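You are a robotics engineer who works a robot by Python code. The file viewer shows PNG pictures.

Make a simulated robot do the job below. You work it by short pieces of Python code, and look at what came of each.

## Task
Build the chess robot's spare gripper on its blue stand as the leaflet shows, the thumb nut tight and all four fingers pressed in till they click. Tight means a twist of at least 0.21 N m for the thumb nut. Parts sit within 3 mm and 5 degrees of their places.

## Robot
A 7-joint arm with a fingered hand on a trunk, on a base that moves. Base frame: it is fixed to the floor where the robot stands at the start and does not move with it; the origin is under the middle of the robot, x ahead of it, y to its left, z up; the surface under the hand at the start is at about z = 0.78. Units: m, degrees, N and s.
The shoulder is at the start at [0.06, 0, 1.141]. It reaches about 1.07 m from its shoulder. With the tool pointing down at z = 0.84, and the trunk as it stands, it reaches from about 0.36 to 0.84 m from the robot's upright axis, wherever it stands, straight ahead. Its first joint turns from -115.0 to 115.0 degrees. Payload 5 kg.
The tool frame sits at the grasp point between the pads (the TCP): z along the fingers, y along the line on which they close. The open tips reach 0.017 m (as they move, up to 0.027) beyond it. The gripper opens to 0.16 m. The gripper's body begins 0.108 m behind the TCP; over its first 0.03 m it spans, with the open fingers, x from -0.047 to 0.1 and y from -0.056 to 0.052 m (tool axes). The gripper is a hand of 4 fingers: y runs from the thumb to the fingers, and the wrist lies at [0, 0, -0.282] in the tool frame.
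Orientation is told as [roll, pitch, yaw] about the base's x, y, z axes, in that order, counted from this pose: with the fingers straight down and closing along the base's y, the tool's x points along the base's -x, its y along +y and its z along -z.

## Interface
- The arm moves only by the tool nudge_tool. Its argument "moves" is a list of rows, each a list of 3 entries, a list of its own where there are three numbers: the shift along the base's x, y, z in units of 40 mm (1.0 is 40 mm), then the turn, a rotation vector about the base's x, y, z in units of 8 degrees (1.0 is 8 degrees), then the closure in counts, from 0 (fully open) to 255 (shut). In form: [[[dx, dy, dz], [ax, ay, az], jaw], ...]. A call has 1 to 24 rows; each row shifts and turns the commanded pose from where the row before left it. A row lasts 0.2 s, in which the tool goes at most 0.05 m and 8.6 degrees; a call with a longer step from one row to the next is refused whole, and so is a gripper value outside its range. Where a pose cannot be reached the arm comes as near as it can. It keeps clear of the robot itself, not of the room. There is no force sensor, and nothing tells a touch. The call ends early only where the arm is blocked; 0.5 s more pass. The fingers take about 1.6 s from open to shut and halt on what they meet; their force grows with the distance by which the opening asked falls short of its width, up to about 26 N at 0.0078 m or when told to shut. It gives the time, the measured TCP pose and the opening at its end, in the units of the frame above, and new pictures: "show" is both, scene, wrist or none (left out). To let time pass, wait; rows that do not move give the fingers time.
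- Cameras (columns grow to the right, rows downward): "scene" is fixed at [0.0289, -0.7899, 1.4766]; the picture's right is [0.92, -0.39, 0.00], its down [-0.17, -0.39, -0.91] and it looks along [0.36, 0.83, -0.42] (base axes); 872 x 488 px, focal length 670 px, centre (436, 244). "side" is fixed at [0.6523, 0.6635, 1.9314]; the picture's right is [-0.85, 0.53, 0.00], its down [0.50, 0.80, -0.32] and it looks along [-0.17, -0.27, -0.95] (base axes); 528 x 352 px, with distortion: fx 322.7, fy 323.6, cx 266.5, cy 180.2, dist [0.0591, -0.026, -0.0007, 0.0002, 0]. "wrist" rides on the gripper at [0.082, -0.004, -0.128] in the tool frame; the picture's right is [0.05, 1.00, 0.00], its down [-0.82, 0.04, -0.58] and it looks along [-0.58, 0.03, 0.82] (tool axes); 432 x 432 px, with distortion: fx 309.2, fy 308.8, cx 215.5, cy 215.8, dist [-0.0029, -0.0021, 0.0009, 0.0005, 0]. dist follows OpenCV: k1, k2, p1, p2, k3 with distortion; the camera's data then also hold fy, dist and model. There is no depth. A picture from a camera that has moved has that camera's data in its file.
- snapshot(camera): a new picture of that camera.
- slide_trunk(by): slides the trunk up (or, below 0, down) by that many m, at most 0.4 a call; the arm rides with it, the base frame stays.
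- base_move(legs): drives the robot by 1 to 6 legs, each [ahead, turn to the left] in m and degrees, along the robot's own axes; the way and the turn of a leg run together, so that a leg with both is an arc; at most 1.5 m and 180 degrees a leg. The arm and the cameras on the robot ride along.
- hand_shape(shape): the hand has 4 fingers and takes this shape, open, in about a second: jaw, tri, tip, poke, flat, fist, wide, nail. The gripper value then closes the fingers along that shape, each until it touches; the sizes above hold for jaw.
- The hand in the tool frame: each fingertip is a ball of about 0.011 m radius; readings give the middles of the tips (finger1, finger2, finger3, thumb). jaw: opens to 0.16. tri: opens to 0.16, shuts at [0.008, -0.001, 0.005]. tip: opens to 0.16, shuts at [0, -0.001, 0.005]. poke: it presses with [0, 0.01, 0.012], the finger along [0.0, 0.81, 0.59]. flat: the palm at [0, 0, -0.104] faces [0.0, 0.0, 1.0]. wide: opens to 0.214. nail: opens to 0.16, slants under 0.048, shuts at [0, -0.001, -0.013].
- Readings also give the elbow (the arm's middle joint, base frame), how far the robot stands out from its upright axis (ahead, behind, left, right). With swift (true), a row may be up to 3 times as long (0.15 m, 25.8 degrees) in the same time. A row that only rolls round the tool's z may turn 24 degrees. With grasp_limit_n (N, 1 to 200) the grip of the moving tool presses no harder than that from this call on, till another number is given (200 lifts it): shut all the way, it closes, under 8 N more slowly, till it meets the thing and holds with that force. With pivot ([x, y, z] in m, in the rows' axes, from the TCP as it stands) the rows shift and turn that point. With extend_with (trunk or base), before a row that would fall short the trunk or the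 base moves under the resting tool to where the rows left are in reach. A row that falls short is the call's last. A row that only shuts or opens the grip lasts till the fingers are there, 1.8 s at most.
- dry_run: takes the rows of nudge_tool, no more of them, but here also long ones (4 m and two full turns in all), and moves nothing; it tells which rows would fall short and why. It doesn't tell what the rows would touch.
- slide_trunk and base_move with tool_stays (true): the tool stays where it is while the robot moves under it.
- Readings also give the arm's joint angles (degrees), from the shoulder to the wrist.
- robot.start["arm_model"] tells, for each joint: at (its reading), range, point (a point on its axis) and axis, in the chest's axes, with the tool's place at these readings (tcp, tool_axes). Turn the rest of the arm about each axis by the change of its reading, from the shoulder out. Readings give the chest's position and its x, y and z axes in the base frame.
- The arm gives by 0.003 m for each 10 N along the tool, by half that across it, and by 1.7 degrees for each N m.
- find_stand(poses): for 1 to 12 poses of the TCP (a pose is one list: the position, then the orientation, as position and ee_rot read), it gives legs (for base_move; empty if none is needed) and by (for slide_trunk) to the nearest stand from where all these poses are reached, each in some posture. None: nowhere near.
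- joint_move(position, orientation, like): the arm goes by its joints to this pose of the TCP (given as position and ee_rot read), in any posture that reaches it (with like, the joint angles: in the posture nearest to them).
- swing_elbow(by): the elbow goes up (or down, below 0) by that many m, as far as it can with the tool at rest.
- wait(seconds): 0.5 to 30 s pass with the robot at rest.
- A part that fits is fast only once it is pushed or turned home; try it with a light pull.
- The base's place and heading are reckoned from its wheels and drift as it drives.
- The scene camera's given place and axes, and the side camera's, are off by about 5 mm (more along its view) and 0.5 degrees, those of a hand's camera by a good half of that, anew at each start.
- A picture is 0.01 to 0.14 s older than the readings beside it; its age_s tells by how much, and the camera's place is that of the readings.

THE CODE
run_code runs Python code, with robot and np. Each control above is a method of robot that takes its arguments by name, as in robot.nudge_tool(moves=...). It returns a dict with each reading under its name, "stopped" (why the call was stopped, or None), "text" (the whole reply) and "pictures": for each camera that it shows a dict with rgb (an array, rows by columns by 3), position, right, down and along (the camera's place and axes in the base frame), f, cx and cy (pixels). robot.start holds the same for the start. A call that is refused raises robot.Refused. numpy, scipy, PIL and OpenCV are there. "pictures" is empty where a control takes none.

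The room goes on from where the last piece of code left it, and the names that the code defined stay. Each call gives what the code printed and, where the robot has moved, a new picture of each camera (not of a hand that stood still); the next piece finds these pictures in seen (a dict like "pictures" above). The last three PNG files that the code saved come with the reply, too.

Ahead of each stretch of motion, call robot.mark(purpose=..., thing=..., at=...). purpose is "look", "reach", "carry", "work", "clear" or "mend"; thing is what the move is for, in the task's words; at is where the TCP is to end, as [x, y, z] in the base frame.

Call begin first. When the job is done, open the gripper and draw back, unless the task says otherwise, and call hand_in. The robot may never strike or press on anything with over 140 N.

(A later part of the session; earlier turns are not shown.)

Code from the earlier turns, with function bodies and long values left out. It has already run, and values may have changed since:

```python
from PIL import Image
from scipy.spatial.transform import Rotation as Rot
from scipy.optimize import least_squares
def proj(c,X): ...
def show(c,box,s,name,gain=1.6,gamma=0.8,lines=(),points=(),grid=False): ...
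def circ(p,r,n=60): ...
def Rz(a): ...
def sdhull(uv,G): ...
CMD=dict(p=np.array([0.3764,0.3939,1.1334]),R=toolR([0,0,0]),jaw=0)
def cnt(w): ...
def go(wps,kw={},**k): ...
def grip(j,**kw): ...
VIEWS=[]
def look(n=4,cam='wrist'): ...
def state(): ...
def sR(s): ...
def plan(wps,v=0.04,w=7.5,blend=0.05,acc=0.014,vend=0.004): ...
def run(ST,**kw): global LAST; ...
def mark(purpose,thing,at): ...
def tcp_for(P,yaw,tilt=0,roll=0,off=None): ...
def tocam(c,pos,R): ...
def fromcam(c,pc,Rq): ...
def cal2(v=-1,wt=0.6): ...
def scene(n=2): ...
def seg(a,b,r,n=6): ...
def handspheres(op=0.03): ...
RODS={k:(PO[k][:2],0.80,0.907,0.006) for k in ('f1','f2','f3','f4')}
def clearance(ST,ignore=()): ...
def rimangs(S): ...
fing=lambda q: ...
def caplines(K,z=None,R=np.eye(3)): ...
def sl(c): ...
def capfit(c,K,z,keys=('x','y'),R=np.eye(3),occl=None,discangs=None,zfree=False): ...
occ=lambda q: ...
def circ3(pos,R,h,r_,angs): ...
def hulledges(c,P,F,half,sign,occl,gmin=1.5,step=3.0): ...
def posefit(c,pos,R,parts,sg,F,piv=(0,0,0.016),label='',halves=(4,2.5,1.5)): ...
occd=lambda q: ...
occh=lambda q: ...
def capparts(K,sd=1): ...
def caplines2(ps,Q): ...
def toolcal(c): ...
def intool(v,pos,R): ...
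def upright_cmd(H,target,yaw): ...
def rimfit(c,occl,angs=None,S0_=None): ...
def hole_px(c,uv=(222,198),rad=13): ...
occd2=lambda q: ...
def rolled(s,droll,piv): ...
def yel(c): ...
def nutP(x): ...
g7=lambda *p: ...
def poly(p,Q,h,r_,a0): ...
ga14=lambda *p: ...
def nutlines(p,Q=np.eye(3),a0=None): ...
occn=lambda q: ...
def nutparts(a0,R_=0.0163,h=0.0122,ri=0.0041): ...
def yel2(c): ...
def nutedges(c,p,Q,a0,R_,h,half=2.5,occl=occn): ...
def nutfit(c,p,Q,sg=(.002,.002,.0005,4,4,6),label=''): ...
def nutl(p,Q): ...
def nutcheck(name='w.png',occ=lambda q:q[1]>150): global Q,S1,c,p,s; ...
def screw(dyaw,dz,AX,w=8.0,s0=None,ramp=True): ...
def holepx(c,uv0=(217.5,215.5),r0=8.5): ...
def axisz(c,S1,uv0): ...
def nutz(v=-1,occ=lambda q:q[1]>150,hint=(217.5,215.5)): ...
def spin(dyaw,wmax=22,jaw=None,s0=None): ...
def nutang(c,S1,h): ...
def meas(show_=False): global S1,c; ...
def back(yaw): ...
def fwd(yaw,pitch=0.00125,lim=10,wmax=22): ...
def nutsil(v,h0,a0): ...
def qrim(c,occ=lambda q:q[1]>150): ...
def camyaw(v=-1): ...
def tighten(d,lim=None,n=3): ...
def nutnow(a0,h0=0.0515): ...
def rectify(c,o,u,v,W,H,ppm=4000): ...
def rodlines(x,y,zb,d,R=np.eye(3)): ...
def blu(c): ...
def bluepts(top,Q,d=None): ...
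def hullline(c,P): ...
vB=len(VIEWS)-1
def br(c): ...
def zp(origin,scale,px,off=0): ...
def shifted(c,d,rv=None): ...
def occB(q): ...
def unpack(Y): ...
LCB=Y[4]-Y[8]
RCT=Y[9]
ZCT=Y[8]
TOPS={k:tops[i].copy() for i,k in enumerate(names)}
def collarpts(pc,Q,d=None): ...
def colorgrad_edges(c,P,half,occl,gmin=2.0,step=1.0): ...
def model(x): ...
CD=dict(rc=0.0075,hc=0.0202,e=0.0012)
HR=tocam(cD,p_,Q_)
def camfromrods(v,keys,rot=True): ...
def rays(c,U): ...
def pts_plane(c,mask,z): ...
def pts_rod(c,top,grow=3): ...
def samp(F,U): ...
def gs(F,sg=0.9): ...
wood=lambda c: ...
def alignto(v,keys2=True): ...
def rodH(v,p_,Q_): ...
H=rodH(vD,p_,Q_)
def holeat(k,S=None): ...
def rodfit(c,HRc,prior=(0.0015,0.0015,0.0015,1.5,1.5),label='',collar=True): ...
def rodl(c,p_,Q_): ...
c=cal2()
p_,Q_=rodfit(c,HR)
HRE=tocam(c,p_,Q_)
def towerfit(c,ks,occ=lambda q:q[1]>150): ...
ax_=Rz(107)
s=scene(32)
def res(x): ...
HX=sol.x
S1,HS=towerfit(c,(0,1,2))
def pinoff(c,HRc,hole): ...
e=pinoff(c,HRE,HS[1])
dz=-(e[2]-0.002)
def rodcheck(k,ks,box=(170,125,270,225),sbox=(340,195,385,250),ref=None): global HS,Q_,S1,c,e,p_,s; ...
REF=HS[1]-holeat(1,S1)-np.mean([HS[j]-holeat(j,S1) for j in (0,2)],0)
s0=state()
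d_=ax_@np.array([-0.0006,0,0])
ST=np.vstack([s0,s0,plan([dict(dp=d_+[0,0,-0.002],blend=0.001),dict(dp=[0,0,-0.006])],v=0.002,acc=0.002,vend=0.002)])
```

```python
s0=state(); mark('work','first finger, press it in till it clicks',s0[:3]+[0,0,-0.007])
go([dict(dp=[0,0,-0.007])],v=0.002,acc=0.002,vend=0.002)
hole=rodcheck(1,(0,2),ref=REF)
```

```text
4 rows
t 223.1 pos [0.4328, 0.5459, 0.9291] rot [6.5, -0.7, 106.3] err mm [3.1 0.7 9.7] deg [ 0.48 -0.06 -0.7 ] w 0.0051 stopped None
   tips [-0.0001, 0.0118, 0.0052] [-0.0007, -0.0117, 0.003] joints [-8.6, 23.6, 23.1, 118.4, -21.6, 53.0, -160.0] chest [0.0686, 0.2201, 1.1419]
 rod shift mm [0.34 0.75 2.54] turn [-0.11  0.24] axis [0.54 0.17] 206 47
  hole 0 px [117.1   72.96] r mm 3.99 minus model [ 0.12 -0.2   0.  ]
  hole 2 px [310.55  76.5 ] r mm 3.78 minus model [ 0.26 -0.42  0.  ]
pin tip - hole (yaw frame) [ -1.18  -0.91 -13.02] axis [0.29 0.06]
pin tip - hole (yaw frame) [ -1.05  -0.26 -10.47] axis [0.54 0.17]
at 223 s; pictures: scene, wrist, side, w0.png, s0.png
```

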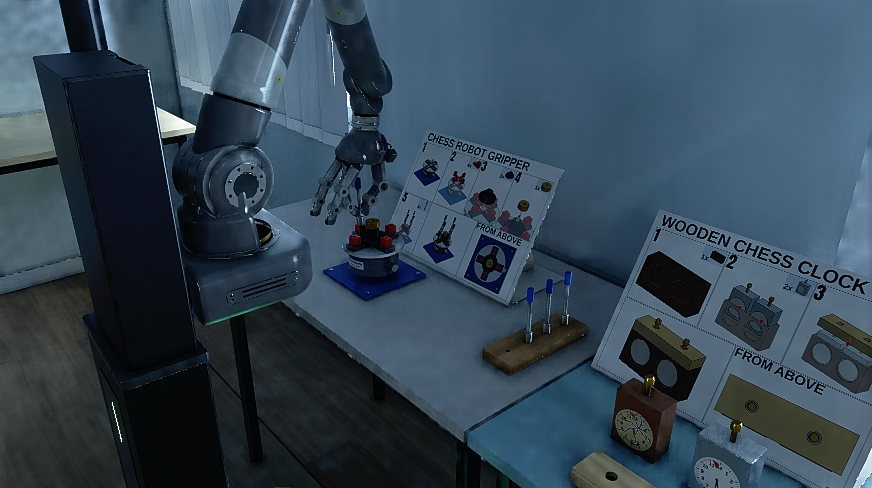

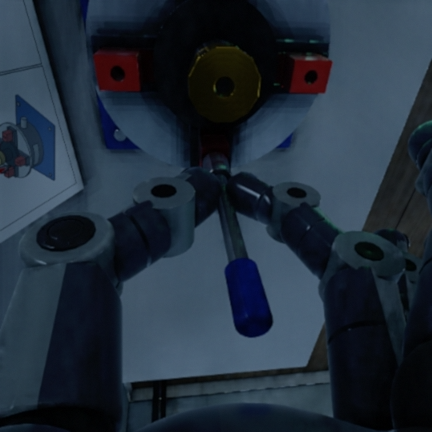

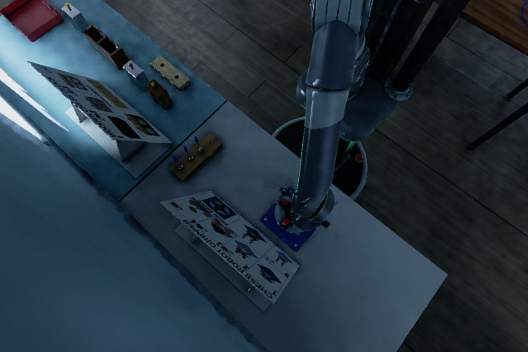

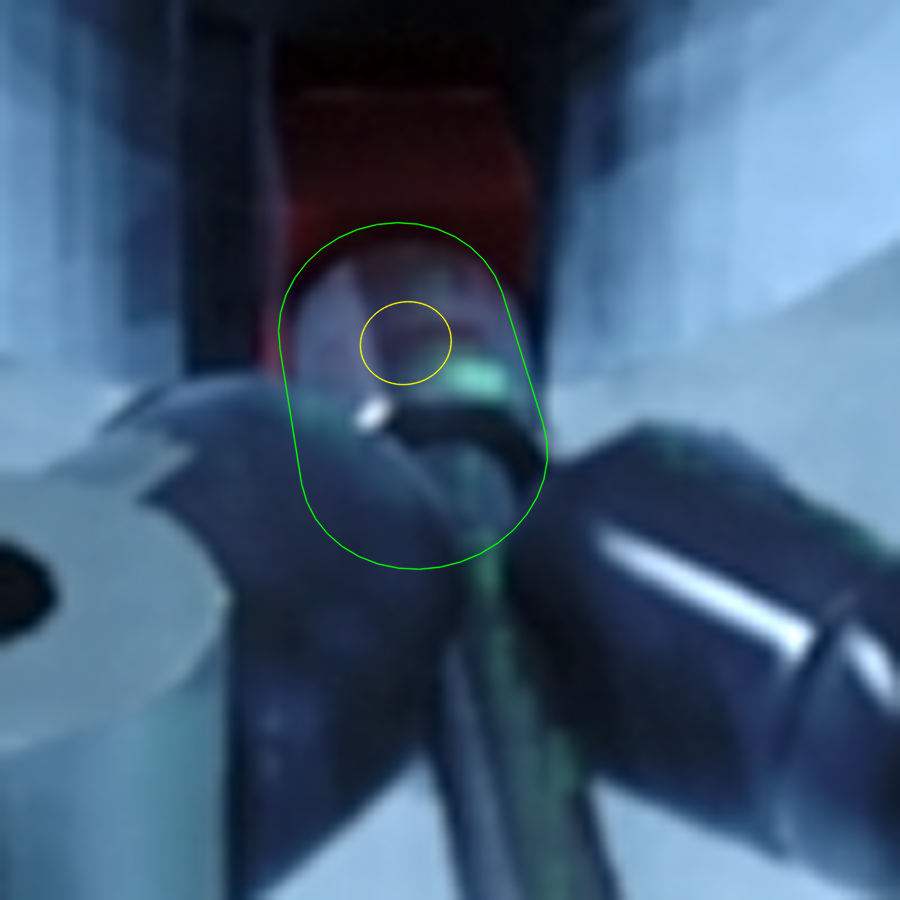

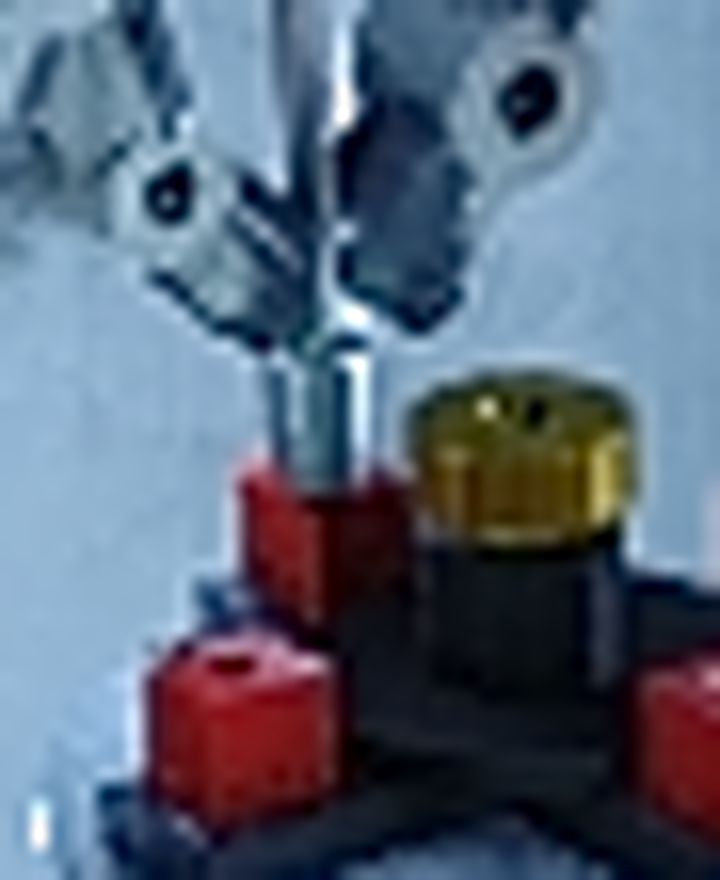

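```python
sP=scene(24)
s0=state(); mark('work','first finger, light pull to check it',s0[:3]+[0,0,0.0125])
go([dict(dp=[0,0,0.0065])],v=0.004,acc=0.004,vend=0.003)
s0=state()
run(np.vstack([s0,s0,plan([dict(dp=[0,0,0.006])],v=0.002,acc=0.002,vend=0.002)]),grasp_limit_n=3)
HRE_=HRE
look(8); c=cal2()
for dz in (0,-0.003,-0.006):
    p0,Q0=fromcam(c,*HRE); p_,Q_=rodfit(c,tocam(c,p0+[0,0,dz],Q0),prior=(0.0015,0.0015,0.004,1.5,1.5))
    S1,HS=towerfit(c,(0,2)); hole=holeat(1,S1)+np.mean([HS[j]-holeat(j,S1) for j in (0,2)],0)+REF; e=pinoff(c,tocam(c,p_,Q_),hole)
show(c,(170,125,290,345),4,'w0.png',gain=2.2,lines=rodl(c,p_,Q_))
s=scene(24)
Image.fromarray(np.hstack([show(x_,(345,172,380,240),14,None,gain=1.8) for x_ in (sP,s)])).save('s0.png')
```

```text
2 rows
t 223.6 pos [0.4326, 0.5452, 0.9275] rot [6.6, -0.7, 106.4] err mm [2.9 0.  1.6] deg [ 0.45  0.04 -0.6 ] w 0.0043 stopped None
   tips [-0.0001, 0.0118, 0.0052] [-0.0007, -0.0117, 0.003] joints [-8.4, 23.4, 23.2, 118.5, -21.6, 53.3, -160.2] chest [0.069, 0.2206, 1.1415]
t 225.3 pos [0.4331, 0.5458, 0.9323] rot [6.7, -0.5, 106.5] err mm [3.4 0.6 0.4] deg [ 0.23  0.08 -0.5 ] w 0.0041 stopped None
   tips [-0.0006, 0.0134, 0.0056] [-0.0003, -0.0141, 0.0045] joints [-8.3, 23.0, 23.4, 118.4, -21.6, 53.9, -160.5] chest [0.07, 0.2209, 1.1415]
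 rod shift mm [ 0.06  0.21 -1.46] turn [-0.54 -0.19] axis [0.25 0.39] 197 52
  hole 0 px [116.84  71.28] r mm 3.92 minus model [ 0.23 -0.38  0.  ]
  hole 2 px [305.92  74.83] r mm 3.78 minus model [ 0.05 -0.44  0.  ]
pin tip - hole (yaw frame) [-1.22 -0.51 -9.61] axis [0.25 0.39]
 rod shift mm [0.07 0.21 1.53] turn [-0.54 -0.18] axis [0.25 0.39] 197 52
  hole 0 px [116.84  71.28] r mm 3.92 minus model [ 0.23 -0.38  0.  ]
  hole 2 px [305.92  74.83] r mm 3.78 minus model [ 0.05 -0.44  0.  ]
pin tip - hole (yaw frame) [-1.22 -0.51 -9.62] axis [0.25 0.39]
 rod shift mm [0.07 0.21 4.53] turn [-0.54 -0.18] axis [0.26 0.39] 197 52
  hole 0 px [116.84  71.28] r mm 3.92 minus model [ 0.23 -0.38  0.  ]
  hole 2 px [305.92  74.83] r mm 3.78 minus model [ 0.05 -0.44  0.  ]
pin tip - hole (yaw frame) [-1.22 -0.51 -9.62] axis [0.26 0.39]
at 225 s; pictures: scene, wrist, side, w0.png, s0.png
```

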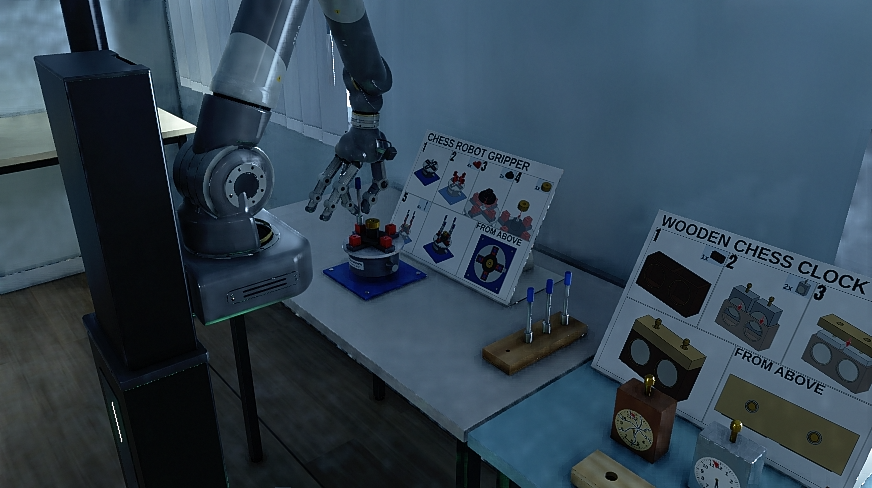

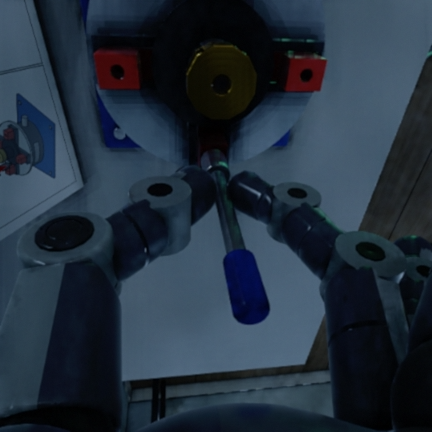

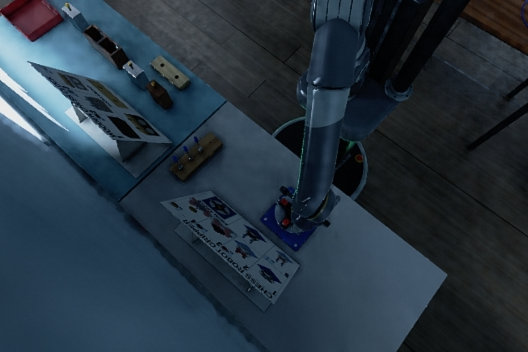

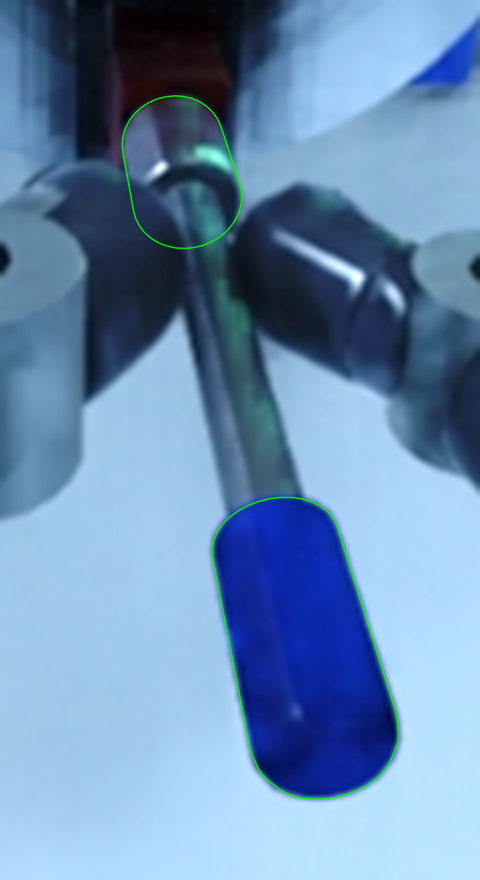

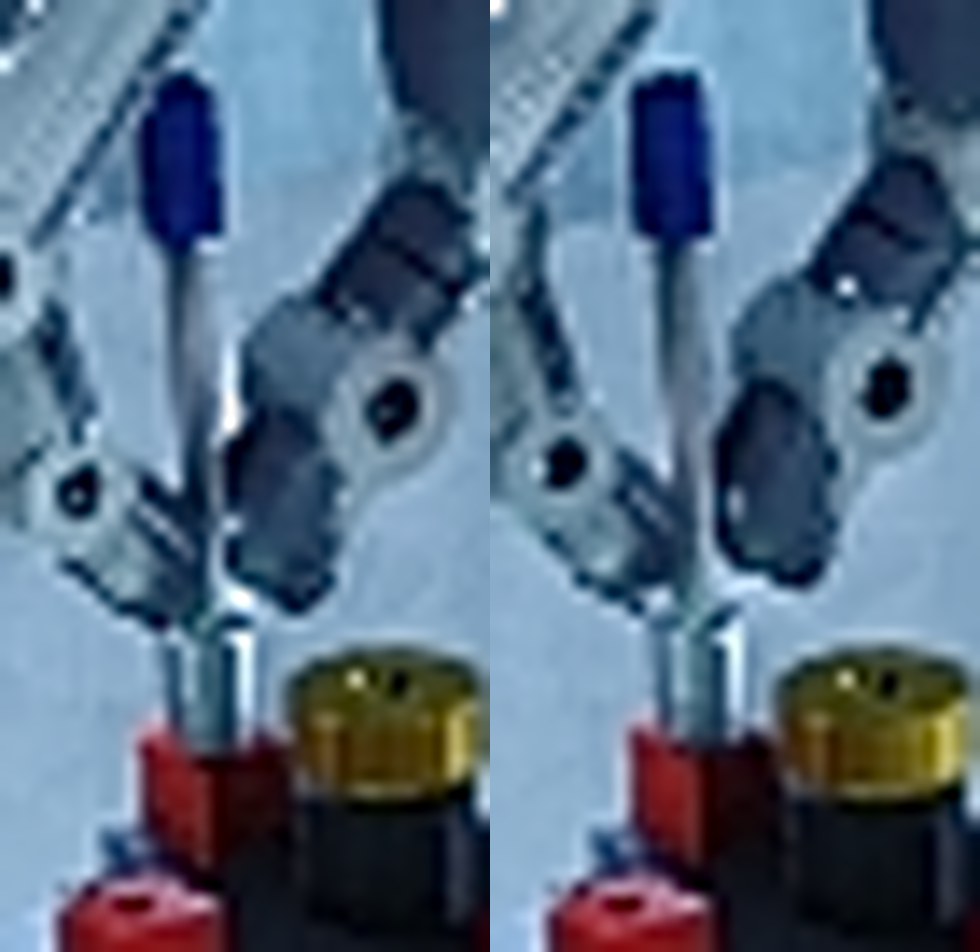

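```python
RODS['p1']=(holeat(1)[:2],0.888,0.994,0.006)
for k in ('f2','f3','f4'): RODS[k]=(TOPS[k][:2],0.8,0.909,0.006)
PIN=np.array([0,-0.0002,0.0046]); ROLL=5.3; ARM=np.array([0.0018,0.0003,0.001])
def graspcmd(k,yaw): return tcp_for(np.r_[TOPS[k][:2],ZCT+0.0165],yaw,0,ROLL,off=PIN)-ARM
pG=graspcmd('f2',20); print(pG)
s0=state(); ex=-Rz(s0[3])[:,0]
s1=s0.copy(); s1[5]=cnt(0.034)
wps=[dict(p=s0[:3]+ex*0.02+[0,0,0.02],jaw=cnt(0.034),blend=0.015),dict(p=s0[:3]+ex*0.075+[0,0,0.03],yaw=103,blend=0.03),dict(p=pG+[-0.003,0.012,0.115],yaw=24,tilt=0,roll=ROLL,blend=0.035),dict(p=pG+[0,0,0.05],yaw=20,blend=0.03),dict(p=pG,jaw=cnt(0.028))]
j0=CMD['jaw']; CMD['jaw']=s1[5]
ST=plan(wps,v=0.036,w=8.2,acc=0.011); print(len(ST)); print(ST[:,:4].round(3)); clearance(ST); CMD['jaw']=j0
```

```text
[0.6026 0.0995 0.8433]
19
[[  0.432   0.539   0.938 107.   ]
 [  0.436   0.524   0.951 106.685]
 [  0.445   0.496   0.958 104.66 ]
 [  0.456   0.462   0.961 100.231]
 [  0.47    0.429   0.961  93.401]
 [  0.483   0.397   0.961  86.244]
 [  0.496   0.364   0.961  79.086]
 [  0.51    0.331   0.961  71.929]
 [  0.523   0.298   0.96   64.771]
 [  0.537   0.266   0.96   57.613]
 [  0.55    0.233   0.96   50.456]
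 [  0.563   0.2     0.959  43.298]
 [  0.577   0.167   0.959  36.14 ]
 [  0.59    0.134   0.958  28.974]
 [  0.6     0.109   0.938  23.005]
 [  0.602   0.102   0.903  20.778]
 [  0.603   0.1     0.873  20.014]
 [  0.603   0.1     0.853  20.   ]
 [  0.603   0.1     0.843  20.   ]]
clearance mm (row, sphere): {'post': (34, 2, 21), 'disc': (53, 0, 21), 'tower0': (46, 0, 21), 'tower1': (32, 0, 21), 'tower2': (50, 0, 36), 'tower3': (58, 3, 21), 'f2': (6, 15, 21), 'f3': (25, 18, 4), 'p1': (11, 0, 21)}
at 225 s; pictures: none, as the robot has not moved
```

```python
mark('clear','first finger, let go',s0[:3]+ex*0.075+[0,0,0.03])
grip(cnt(0.034))
wps=[dict(p=s0[:3]+ex*0.02+[0,0,0.02],blend=0.015),dict(p=s0[:3]+ex*0.075+[0,0,0.03],yaw=103,blend=0.03),dict(p=pG+[0,0.002,0.13],yaw=22,tilt=0,roll=ROLL,blend=0.035),dict(p=pG+[0,0,0.05],yaw=20,blend=0.03),dict(p=pG)]
ST=plan(wps,v=0.034,w=8.2,acc=0.009); print(len(ST)); print(ST[-7:,:4].round(3))
assert clearance(ST)>0.007
mark('reach','second finger in the rack',pG)
run(ST)
def rackcheck(k):
    global c,p_,Q_
    look(8); c=cal2()
    p_,Q_=rodfit(c,tocam(c,np.r_[TOPS[k][:2],ZCT],np.eye(3)),prior=(0.002,0.002,0.002,0.15,0.15))
    ht,Qt=intool(len(VIEWS)-1,p_,Q_); a=Qt[:,2]; t=(PIN[2]-ht[2])/a[2]; q=ht+t*a
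    print('shaft at pinch level',(q*1000).round(2),'over collar top',round(t*1000,1))
    show(c,(160,125,290,345),4,'w0.png',gain=2.2,lines=rodl(c,p_,Q_))
    return q
q=rackcheck('f2')
s=scene(16); show(s,(335,170,410,260),9,'s0.png',gain=1.8)
```

```text
t 226.8 pos [0.433, 0.5453, 0.9317] rot [6.7, -0.5, 106.5] err mm [ 3.3  0.1 -0.2] deg [ 0.23  0.08 -0.5 ] w 0.0336 stopped None
   tips [0.0001, 0.0282, 0.006] [0.0001, -0.0291, 0.0046] joints [-8.3, 22.9, 23.4, 118.3, -21.6, 54.1, -160.5] chest [0.0699, 0.2209, 1.1415]
21
[[ 0.59   0.133  0.972 28.795]
 [ 0.601  0.106  0.959 22.642]
 [ 0.603  0.1    0.927 20.84 ]
 [ 0.603  0.1    0.894 20.183]
 [ 0.603  0.1    0.869 20.   ]
 [ 0.603  0.1    0.852 20.   ]
 [ 0.603  0.1    0.843 20.   ]]
clearance mm (row, sphere): {'post': (34, 2, 21), 'disc': (53, 0, 21), 'tower0': (46, 0, 21), 'tower1': (32, 0, 21), 'tower2': (50, 0, 36), 'tower3': (58, 4, 21), 'f2': (9, 20, 4), 'f3': (25, 20, 4), 'p1': (11, 0, 21)}
t 231.5 pos [0.6057, 0.0995, 0.8434] rot [5.1, 0.0, 19.8] err mm [ 3.1 -0.   0.1] deg [-0.19 -0.07 -0.2 ] w 0.0336 stopped None
   tips [0.0001, 0.0282, 0.006] [0.0001, -0.0291, 0.0046] joints [30.0, 36.4, -3.3, 109.8, -1.3, 43.6, -147.3] chest [0.0698, 0.2207, 1.1416]
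 rod shift mm [-0.06 -0.67  0.26] turn [ 0.41 -1.75] axis [-1.75 -0.41] 198 42
shaft at pinch level [-0.8  -0.88  4.6 ] over collar top 15.0
at 231 s; pictures: scene, wrist, side, w0.png, s0.png
```

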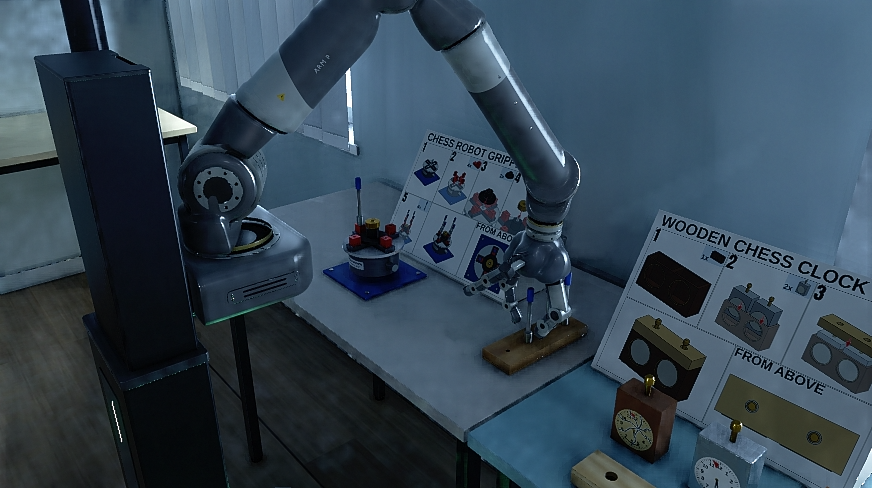

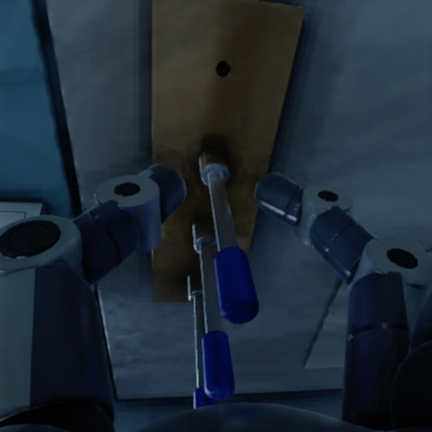

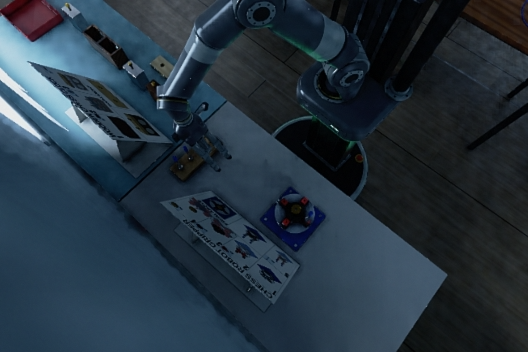

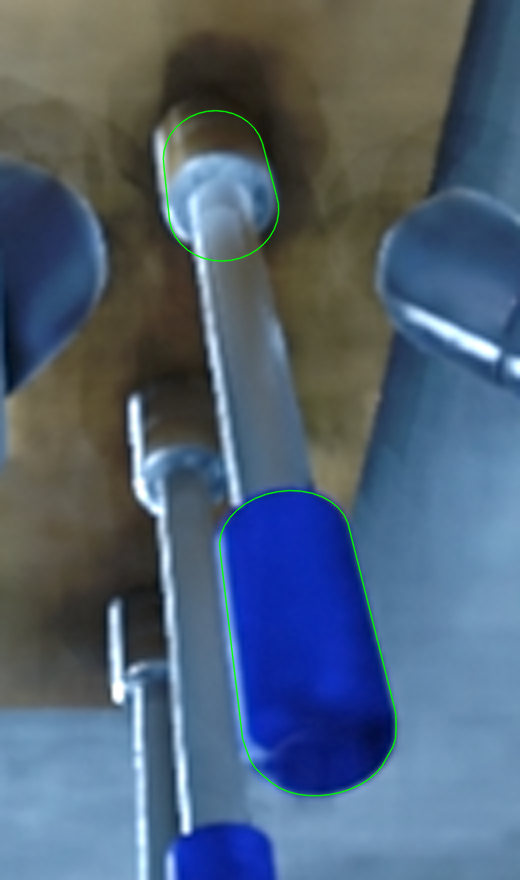

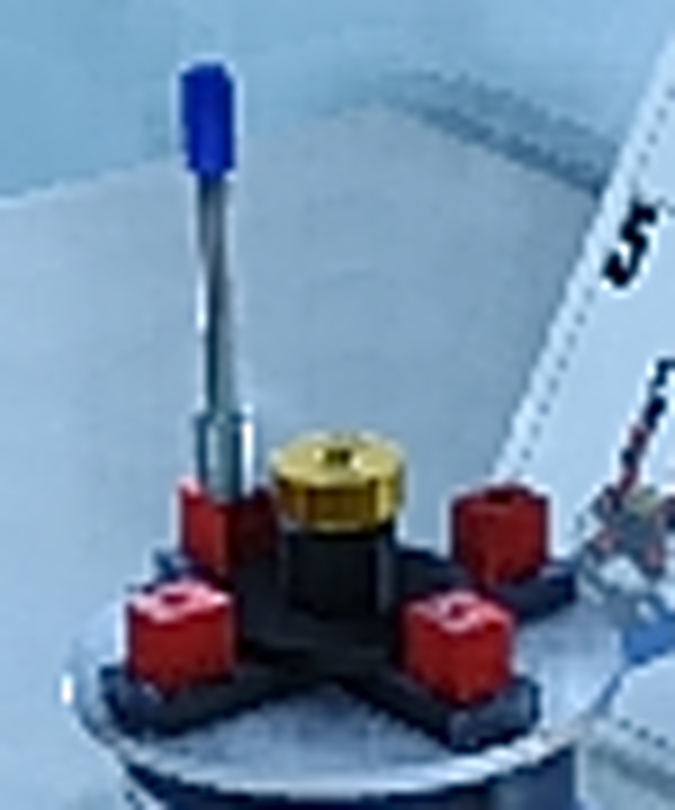

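```python
def rackfit(k,v=-1):
    c=cal2(v); p0=np.r_[TOPS[k][:2],ZCT]; ax=Rz(c['cmd']['yaw']); x=np.zeros(3); Q=Rot.from_rotvec(ax@np.radians([0,0.4,0])).as_matrix()
    for half in (5,3,1.5):
        U=hulledges(c,bluepts(p0+x+Q[:,2]*LCB,Q),blu(c),half,-1,lambda q:q[1]>400,gmin=3,step=1.0)
        x=least_squares(lambda x:np.r_[sdhull(proj(c,bluepts(p0+x+Q[:,2]*LCB,Q)),U),x/0.001],x,x_scale=0.001).x
    p_=p0+x; ht,Qt=intool(v,p_,Q); a=Qt[:,2]; t=(PIN[2]-ht[2])/a[2]; q=ht+t*a
    print('shift',(x@ax*1000).round(2),'shaft at pinch level',(q*1000).round(2),'over collar top',round(t*1000,1))
    show(c,(175,135,275,335),5,'w0.png',gain=2.2,lines=rodl(c,p_,Q)+[circ3(p_,Q,0,RCT,np.arange(0,361,10))])
    return q,p_,Q
rackfit('f1',vB); q,p_,Q_=rackfit('f2')
```

```text
shift [-2.21 -0.43 -0.04] shaft at pinch level [ 3.01 -1.18  4.6 ] over collar top 15.0
shift [-1.95 -1.   -0.24] shaft at pinch level [ 1.02 -1.23  4.6 ] over collar top 15.5
at 231 s; pictures: w0.png
```

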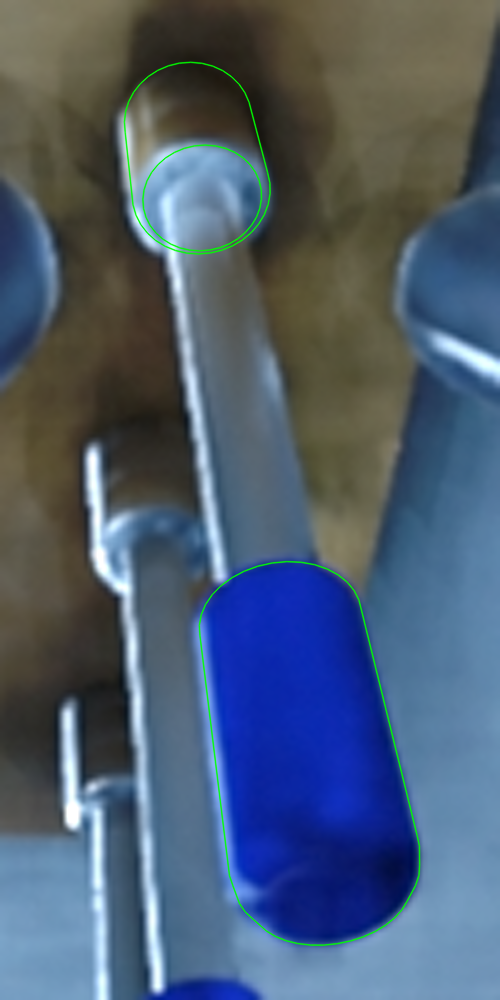

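```python
def take(k,q,name):
    global c,p_,Q_,HRE,H
    s0=state(); d_=sR(s0)@np.array([(q[0]-0.001) if abs(q[0]-0.001)>0.0007 else 0,q[1]-PIN[1]-0.0002,0]); d_[2]=0
    mark('reach',name+' in the rack',s0[:3]+d_)
    s1=s0.copy(); s1[:3]+=d_; s1[5]=cnt(0.03); s2=s1.copy(); s2[5]=255
    run([s1,s2],grasp_limit_n=10)
    del RODS[k]
    mark('carry',name+' out of the rack',s1[:3]+[0,0,0.035])
    go([dict(dp=[0,0,0.035])],v=0.009,acc=0.003,vend=0.002)
    look(8); c=cal2()
    p0,Q0=fromcam(c,*HR); Q0=Rot.from_rotvec(Rz(c['cmd']['yaw'])@np.radians([1,0,0])).as_matrix()@Q0
    p_,Q_=rodfit(c,tocam(c,p0,Q0),prior=(0.002,0.002,0.002,2,2)); p_,Q_=rodfit(c,tocam(c,p_,Q_))
    HRE=tocam(c,p_,Q_); H=rodH(-1,p_,Q_); print('collar bottom in tool',(H[0]*1000).round(2),H[1][:,2].round(4))
    show(c,(175,125,285,340),5,'w0.png',gain=2.2,lines=rodl(c,p_,Q_))
take('f2',q,'second finger')
```

```text
t 233.7 pos [0.6064, 0.0996, 0.8434] rot [5.1, 0.1, 19.8] err mm [3.4 1.2 0.1] deg [-0.22  0.03 -0.2 ] w 0.0054 stopped None
   tips [-0.0004, 0.0121, 0.0062] [0.0006, -0.014, 0.0037] joints [30.2, 36.5, -3.2, 109.7, -1.3, 43.6, -147.4] chest [0.07, 0.2207, 1.1416]
6 rows
t 235.2 pos [0.6053, 0.0984, 0.8784] rot [5.1, 0.1, 19.8] err mm [2.3 0.  0.1] deg [-0.22  0.03 -0.2 ] w 0.0046 stopped None
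   tips [-0.0004, 0.0121, 0.0062] [0.0006, -0.014, 0.0037] joints [29.9, 32.6, -3.5, 109.7, -3.5, 48.1, -147.8] chest [0.07, 0.2207, 1.1416]
 rod shift mm [-0.11  0.2  -1.4 ] turn [0.46 0.04] axis [0.32 0.11] 178 53
 rod shift mm [ 0.01  0.   -0.02] turn [-0.    0.01] axis [0.33 0.11] 178 53
collar bottom in tool [ 0.63 -3.42 39.99] [-0.0055  0.0913 -0.9958]
at 235 s; pictures: scene, wrist, side, w0.png
```

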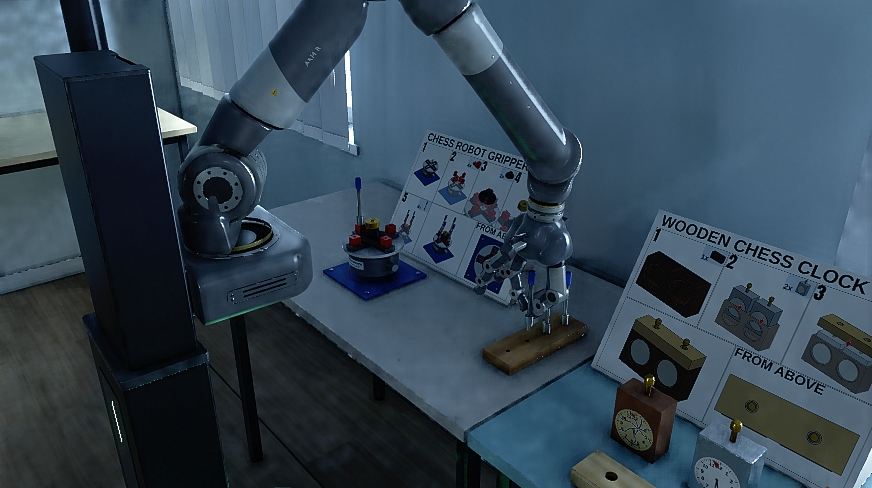

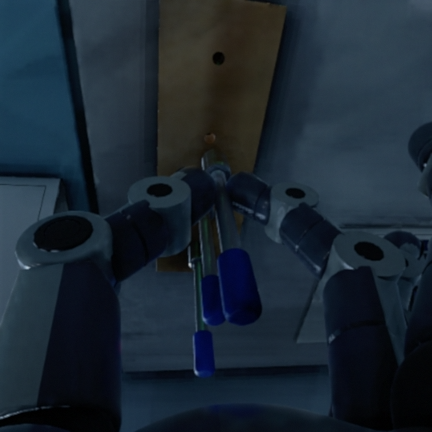

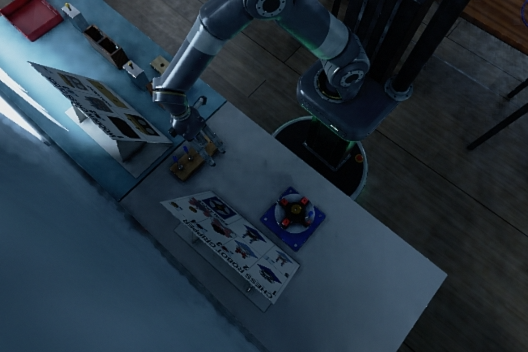

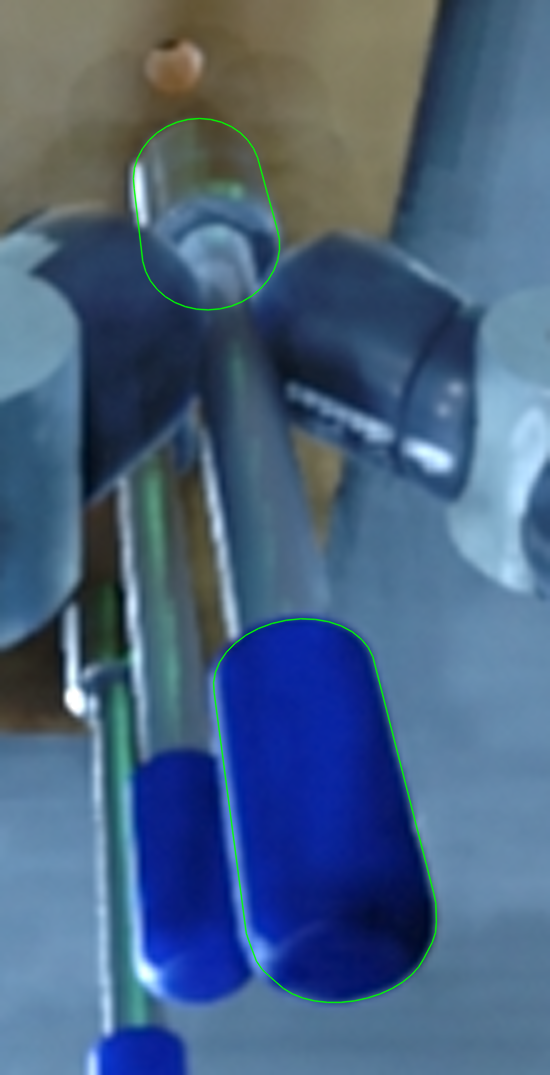

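```python
_hs0=handspheres if '_hs0' not in globals() else _hs0
def handspheres(op=0.03):
    H_=_hs0(op).tolist()
    for x in (0.03,-0.03): H_+=seg([x,0.04,-0.1],[x,0.072,-0.045],0.013)+seg([x,0.072,-0.045],[x,0.094,0.005],0.012)
    return np.array(H_)
BIAS=np.array([-0.0011,-0.0001,0])   # pin offset (yaw frame) that my fit reads for a seated finger
def hovercmd(k,yaw,H,h=0.031): return upright_cmd(H,holeat(k)+Rz(yaw)@BIAS+[0,0,h]-[0.0002,0.0004,0],yaw)
for yw in (5,-5,-12):
    g_=hovercmd(0,yw,H); s_=np.r_[g_['p'],yw,g_['tilt'],255,g_['roll']]
    old=dict(CMD); CMD.update(p=g_['p'].copy(),yaw=yw,tilt=g_['tilt'],roll=g_['roll'])
    s2=s_.copy(); s2[2]-=0.036; print(yw,end=' '); clearance(np.array([s2]),ignore=('tower0',)); CMD.update(old)
g_=hovercmd(0,-7,H); print(g_)
s0=state(); ey=Rz(-7)[:,1]
wps=[dict(p=s0[:3]+[-0.025,0.03,0.06],blend=0.06),dict(p=g_['p']-ey*0.15+[0,0,0.015],yaw=-7,tilt=g_['tilt'],roll=g_['roll'],blend=0.08),dict(p=g_['p']+[0,0,0.012],blend=0.012),dict(p=g_['p'])]
ST=plan(wps,v=0.032,acc=0.007); print(len(ST)); print(ST[:,:4].round(3)); clearance(ST)
```

```text
5 clearance mm (row, sphere): {'post': (33, 0, 21), 'disc': (45, 0, 21), 'tower1': (50, 0, 36), 'tower3': (43, 0, 21), 'p1': (11, 0, 63)}
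-5 clearance mm (row, sphere): {'leaflet': (59, 0, 84), 'post': (30, 0, 21), 'disc': (45, 0, 21), 'tower1': (52, 0, 36), 'tower3': (41, 0, 21), 'p1': (20, 0, 63)}
-12 clearance mm (row, sphere): {'leaflet': (50, 0, 60), 'post': (28, 0, 21), 'disc': (45, 0, 21), 'tower1': (54, 0, 36), 'tower3': (40, 0, 21), 'p1': (26, 0, 63)}
{'p': array([0.4903, 0.5136, 0.9593]), 'yaw': -7, 'tilt': np.float64(-0.3139390094912317), 'roll': np.float64(5.2381415068679535)}
19
[[ 0.6    0.101  0.884 20.   ]
 [ 0.596  0.107  0.896 20.   ]
 [ 0.588  0.116  0.913 19.952]
 [ 0.577  0.134  0.93  18.81 ]
 [ 0.564  0.16   0.942 16.303]
 [ 0.551  0.188  0.947 13.203]
 [ 0.539  0.216  0.952  9.974]
 [ 0.526  0.244  0.956  6.744]
 [ 0.513  0.273  0.96   3.515]
 [ 0.501  0.301  0.965  0.313]
 [ 0.49   0.33   0.968 -2.478]
 [ 0.483  0.361  0.971 -4.654]
 [ 0.48   0.392  0.972 -6.138]
 [ 0.48   0.423  0.973 -6.89 ]
 [ 0.483  0.454  0.973 -7.   ]
 [ 0.486  0.481  0.972 -7.   ]
 [ 0.489  0.502  0.972 -7.   ]
 [ 0.49   0.513  0.967 -7.   ]
 [ 0.49   0.514  0.959 -7.   ]]
clearance mm (row, sphere): {'post': (48, 18, 21), 'tower0': (54, 18, 21), 'f3': (36, 0, 21), 'p1': (16, 14, 70)}
at 235 s; pictures: none, as the robot has not moved
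```

```python
wps[1]['p']=wps[1]['p']+[0.02,0,0]
ST=plan(wps,v=0.032,acc=0.007); assert clearance(ST)>0.014
mark('carry','second finger to the far jaw',g_['p'])
run(ST)
def hovercheck(k,ks):
    global c,p_,Q_,S1,HS,HRE,REF,e,s
    look(8); c=cal2(); p_,Q_=rodfit(c,HRE); HRE=tocam(c,p_,Q_)
    S1,HS=towerfit(c,(k,)+tuple(ks)); e=pinoff(c,HRE,HS[k])
    REF=HS[k]-holeat(k,S1)-(np.mean([HS[j]-holeat(j,S1) for j in ks],0) if len(ks) else 0); print('ref',(REF*1000).round(2))
    show(c,(100,5,330,345),3.2,'w.png',gain=2.0,lines=rodl(c,p_,Q_)+[circ([S1['cx'],S1['cy'],S1['zd']],0.068)]+[(circ(HS[j],0.003),(255,255,0)) for j in HS])
    show(c,(170,115,270,215),9,'w0.png',gain=2.2,lines=rodl(c,p_,Q_))
    s=scene(24); uv=proj(s,HS[k])[0]; show(s,(uv[0]-22,uv[1]-35,uv[0]+22,uv[1]+18),16,'s0.png',gain=1.8)
hovercheck(0,(3,))
```

```text
clearance mm (row, sphere): {'post': (48, 18, 21), 'tower0': (54, 18, 21), 'f3': (36, 0, 21), 'p1': (23, 15, 70)}
t 239.5 pos [0.4929, 0.5138, 0.9598] rot [5.4, -0.1, -7.2] err mm [2.6 0.2 0.5] deg [ 0.19  0.19 -0.2 ] w 0.0046 stopped None
   tips [-0.0004, 0.0121, 0.0062] [0.0006, -0.014, 0.0037] joints [-15.1, 16.0, 5.8, 121.2, -8.2, 45.6, -62.1] chest [0.0698, 0.2208, 1.1417]
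 rod shift mm [-1.61 -0.48  2.85] turn [ 0.2  -0.52] axis [-0.23 -0.24] 174 40
  hole 0 px [208.77 139.66] r mm 3.17 minus model [0.13 0.08 0.  ]
  hole 3 px [104.56 100.14] r mm 3.64 minus model [0.37 0.12 0.  ]
pin tip - hole (yaw frame) [-1.63  0.34 22.41] axis [-0.23 -0.24]
ref [-0.24 -0.04  0.  ]
at 239 s; pictures: scene, wrist, side, w.png, w0.png, s0.png
```

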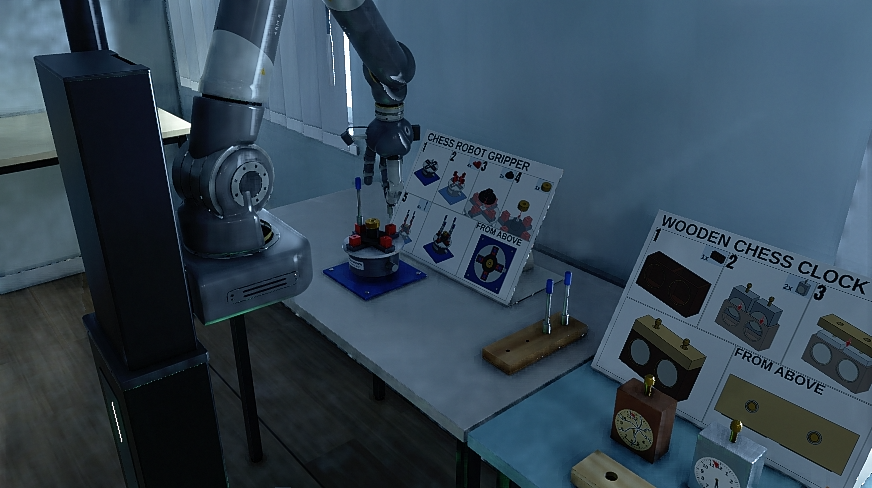

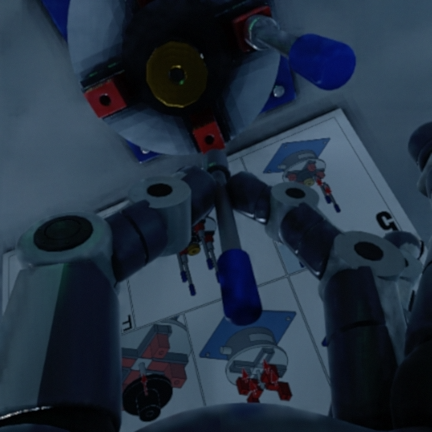

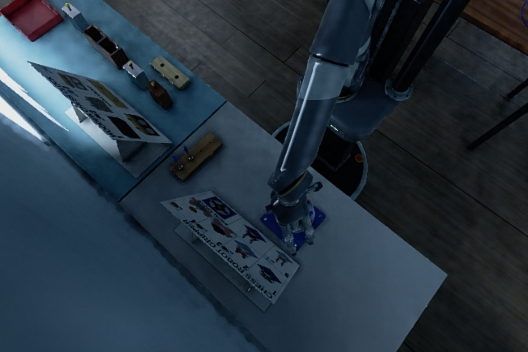

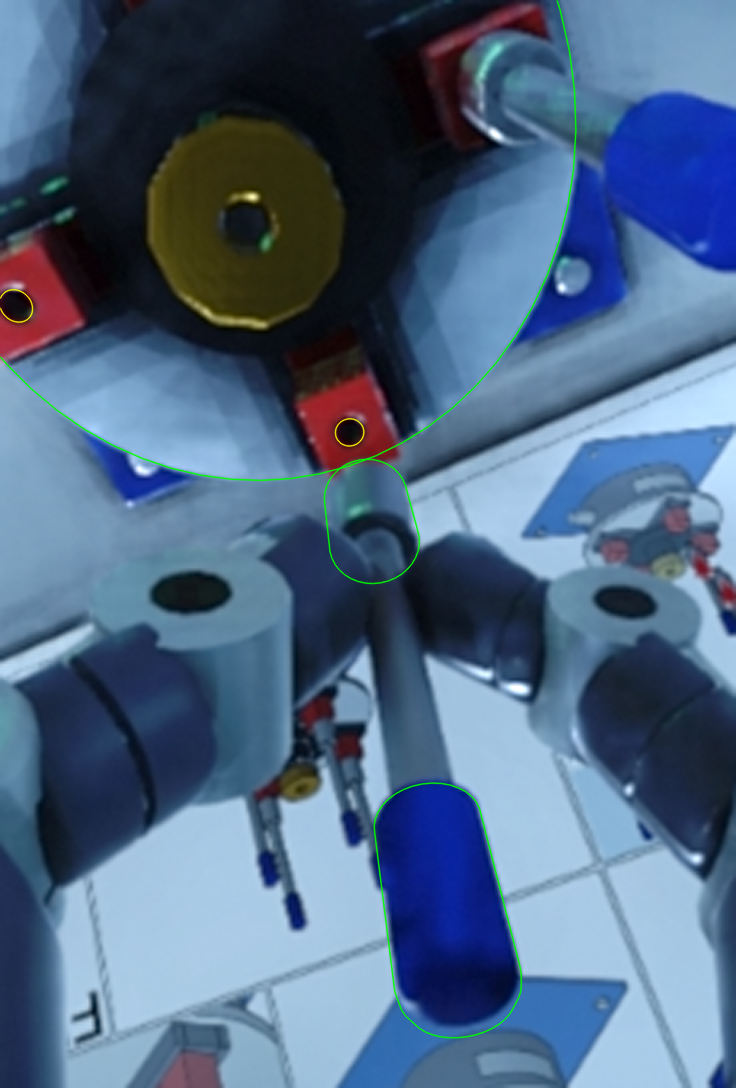

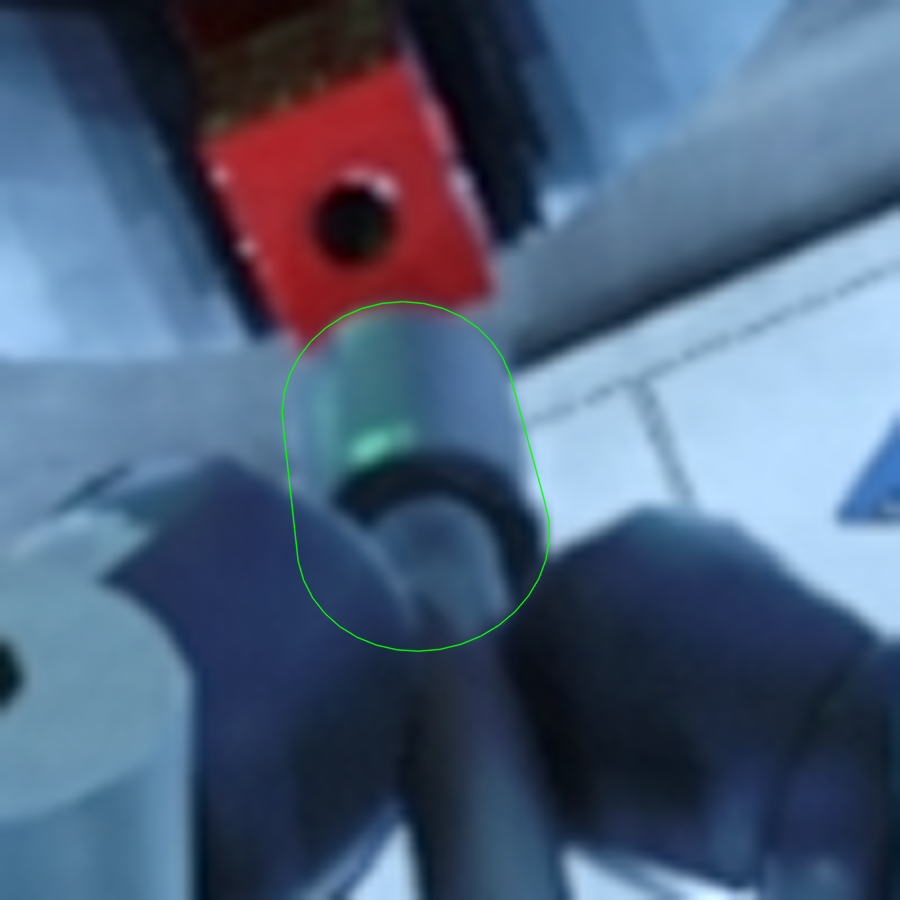

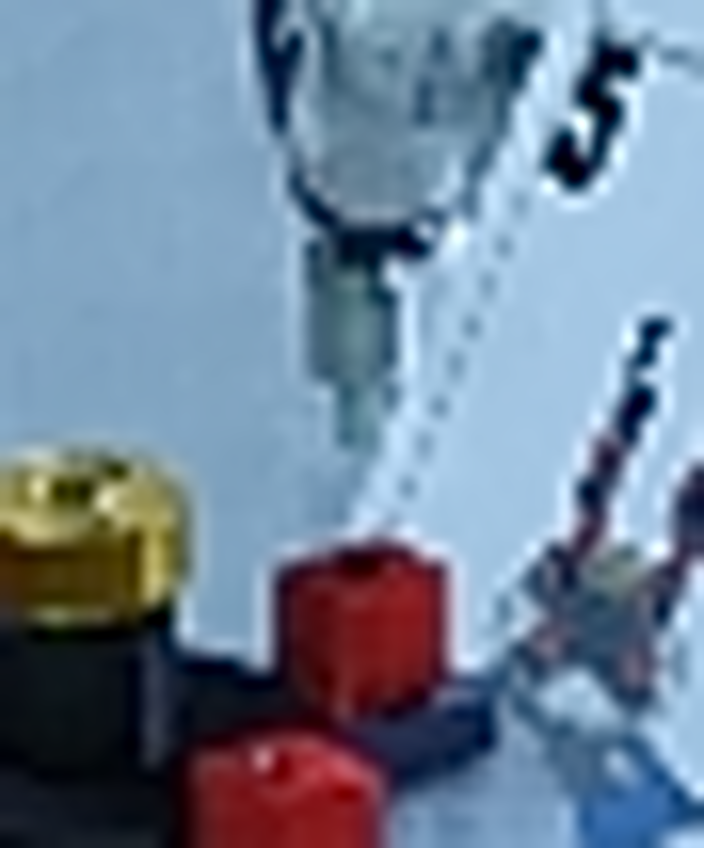

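```python
def blu2(c):
    """saturated blue: the finger's tip, not the paler blues behind it"""
    im=c['rgb'].astype(float); return im[...,2]-2.0*im[...,1]
def rodfit(c,HRc,prior=(0.0015,0.0015,0.0015,1.5,1.5),label='',halves=(5,3,2,1.5),F=None):
    ax=Rz(c['cmd']['yaw']); p0,Q0=fromcam(c,*HRc); x=np.zeros(5); sg=np.r_[prior[:3],np.radians(prior[3:])]
    def model(x):
        q=x*sg; Q=Rot.from_rotvec(ax@np.r_[q[3:5],0]).as_matrix()@Q0; piv=np.array([0,0,0.016])
        return p0+Q0@piv+ax@q[:3]-Q@piv,Q
    F=(F or blu)(c); im=c['rgb'].astype(float); B=im[...,2]/(im[...,0]+5)
    for half in halves:
        p_,Q_=model(x); uc=proj(c,p_)[0]; Pb=bluepts(p_+Q_[:,2]*LCB,Q_); ub=proj(c,Pb).mean(0)
        def occ(q):
            o=q+(q-ub)/np.linalg.norm(q-ub)*(half+3); return q[1]>400 or (half<4 and samp(B,o[None])[0]>2.0)
        U=hulledges(c,Pb,F,half,-1,occ,gmin=3,step=1.0)
        V=colorgrad_edges(c,collarpts(p_,Q_),min(half,2.0),lambda q:q[1]>min(uc[1]-3,172) or (q[0]<210 and q[1]>166))
        def res(x):
            p_,Q_=model(x)
            return np.r_[sdhull(proj(c,bluepts(p_+Q_[:,2]*LCB,Q_)),U)/1.0,sdhull(proj(c,collarpts(p_,Q_)),V)/0.6 if len(V) else [],x]
        sol=least_squares(res,x,loss='soft_l1'); x=sol.x
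    p_,Q_=model(x); print(label,'rod shift mm',(x[:3]*sg[:3]*1000).round(2),'turn',np.degrees(x[3:]*sg[3:]).round(2),'axis',np.degrees(ax.T@Q_[:,2])[:2].round(2),len(U),len(V))
    return p_,Q_
cR=cal2(-2); p0,Q0=fromcam(cR,*HR); Q0=Rot.from_rotvec(Rz(20)@np.radians([1.46,0,0])).as_matrix()@Q0
p_,Q_=rodfit(cR,tocam(cR,p0+[0,0,-0.0014],Q0),halves=(5,3,2,1.5)); HRK=tocam(cR,p_,Q_)
c=cal2(); pinoff(c,HRK,HS[0])
p_,Q_=rodfit(c,HRK,halves=(2,1.5,1.5)); HRE=tocam(c,p_,Q_); e=pinoff(c,HRE,HS[0])
show(c,(180,130,280,335),5,'w0.png',gain=2.2,lines=rodl(c,p_,Q_)+[(l,(255,0,0)) for l in rodl(c,*fromcam(c,*HRK))])
L=[]
for k in (0,3): L+=[circ(holeat(k,S1),0.003)]
uv=proj(s,HS[0])[0]; show(s,(uv[0]-22,uv[1]-35,uv[0]+22,uv[1]+18),16,'s0.png',gain=1.8,lines=L+rodl(s,p_,Q_)[1:]+[circ3(p_,Q_,-0.0322,0.003,np.arange(0,361,10))])
```

```text
rod shift mm [-0.45  0.21  0.51] turn [ 0.14 -0.22] axis [ 0.06 -0.03] 137 52
pin tip - hole (yaw frame) [-0.56  0.65 20.09] axis [ 0.02 -0.19]
 rod shift mm [ 0.13 -0.03 -0.2 ] turn [-0.1   0.32] axis [ 0.34 -0.08] 147 40
pin tip - hole (yaw frame) [-0.7   0.54 19.89] axis [ 0.34 -0.08]
at 239 s; pictures: w0.png, s0.png
```

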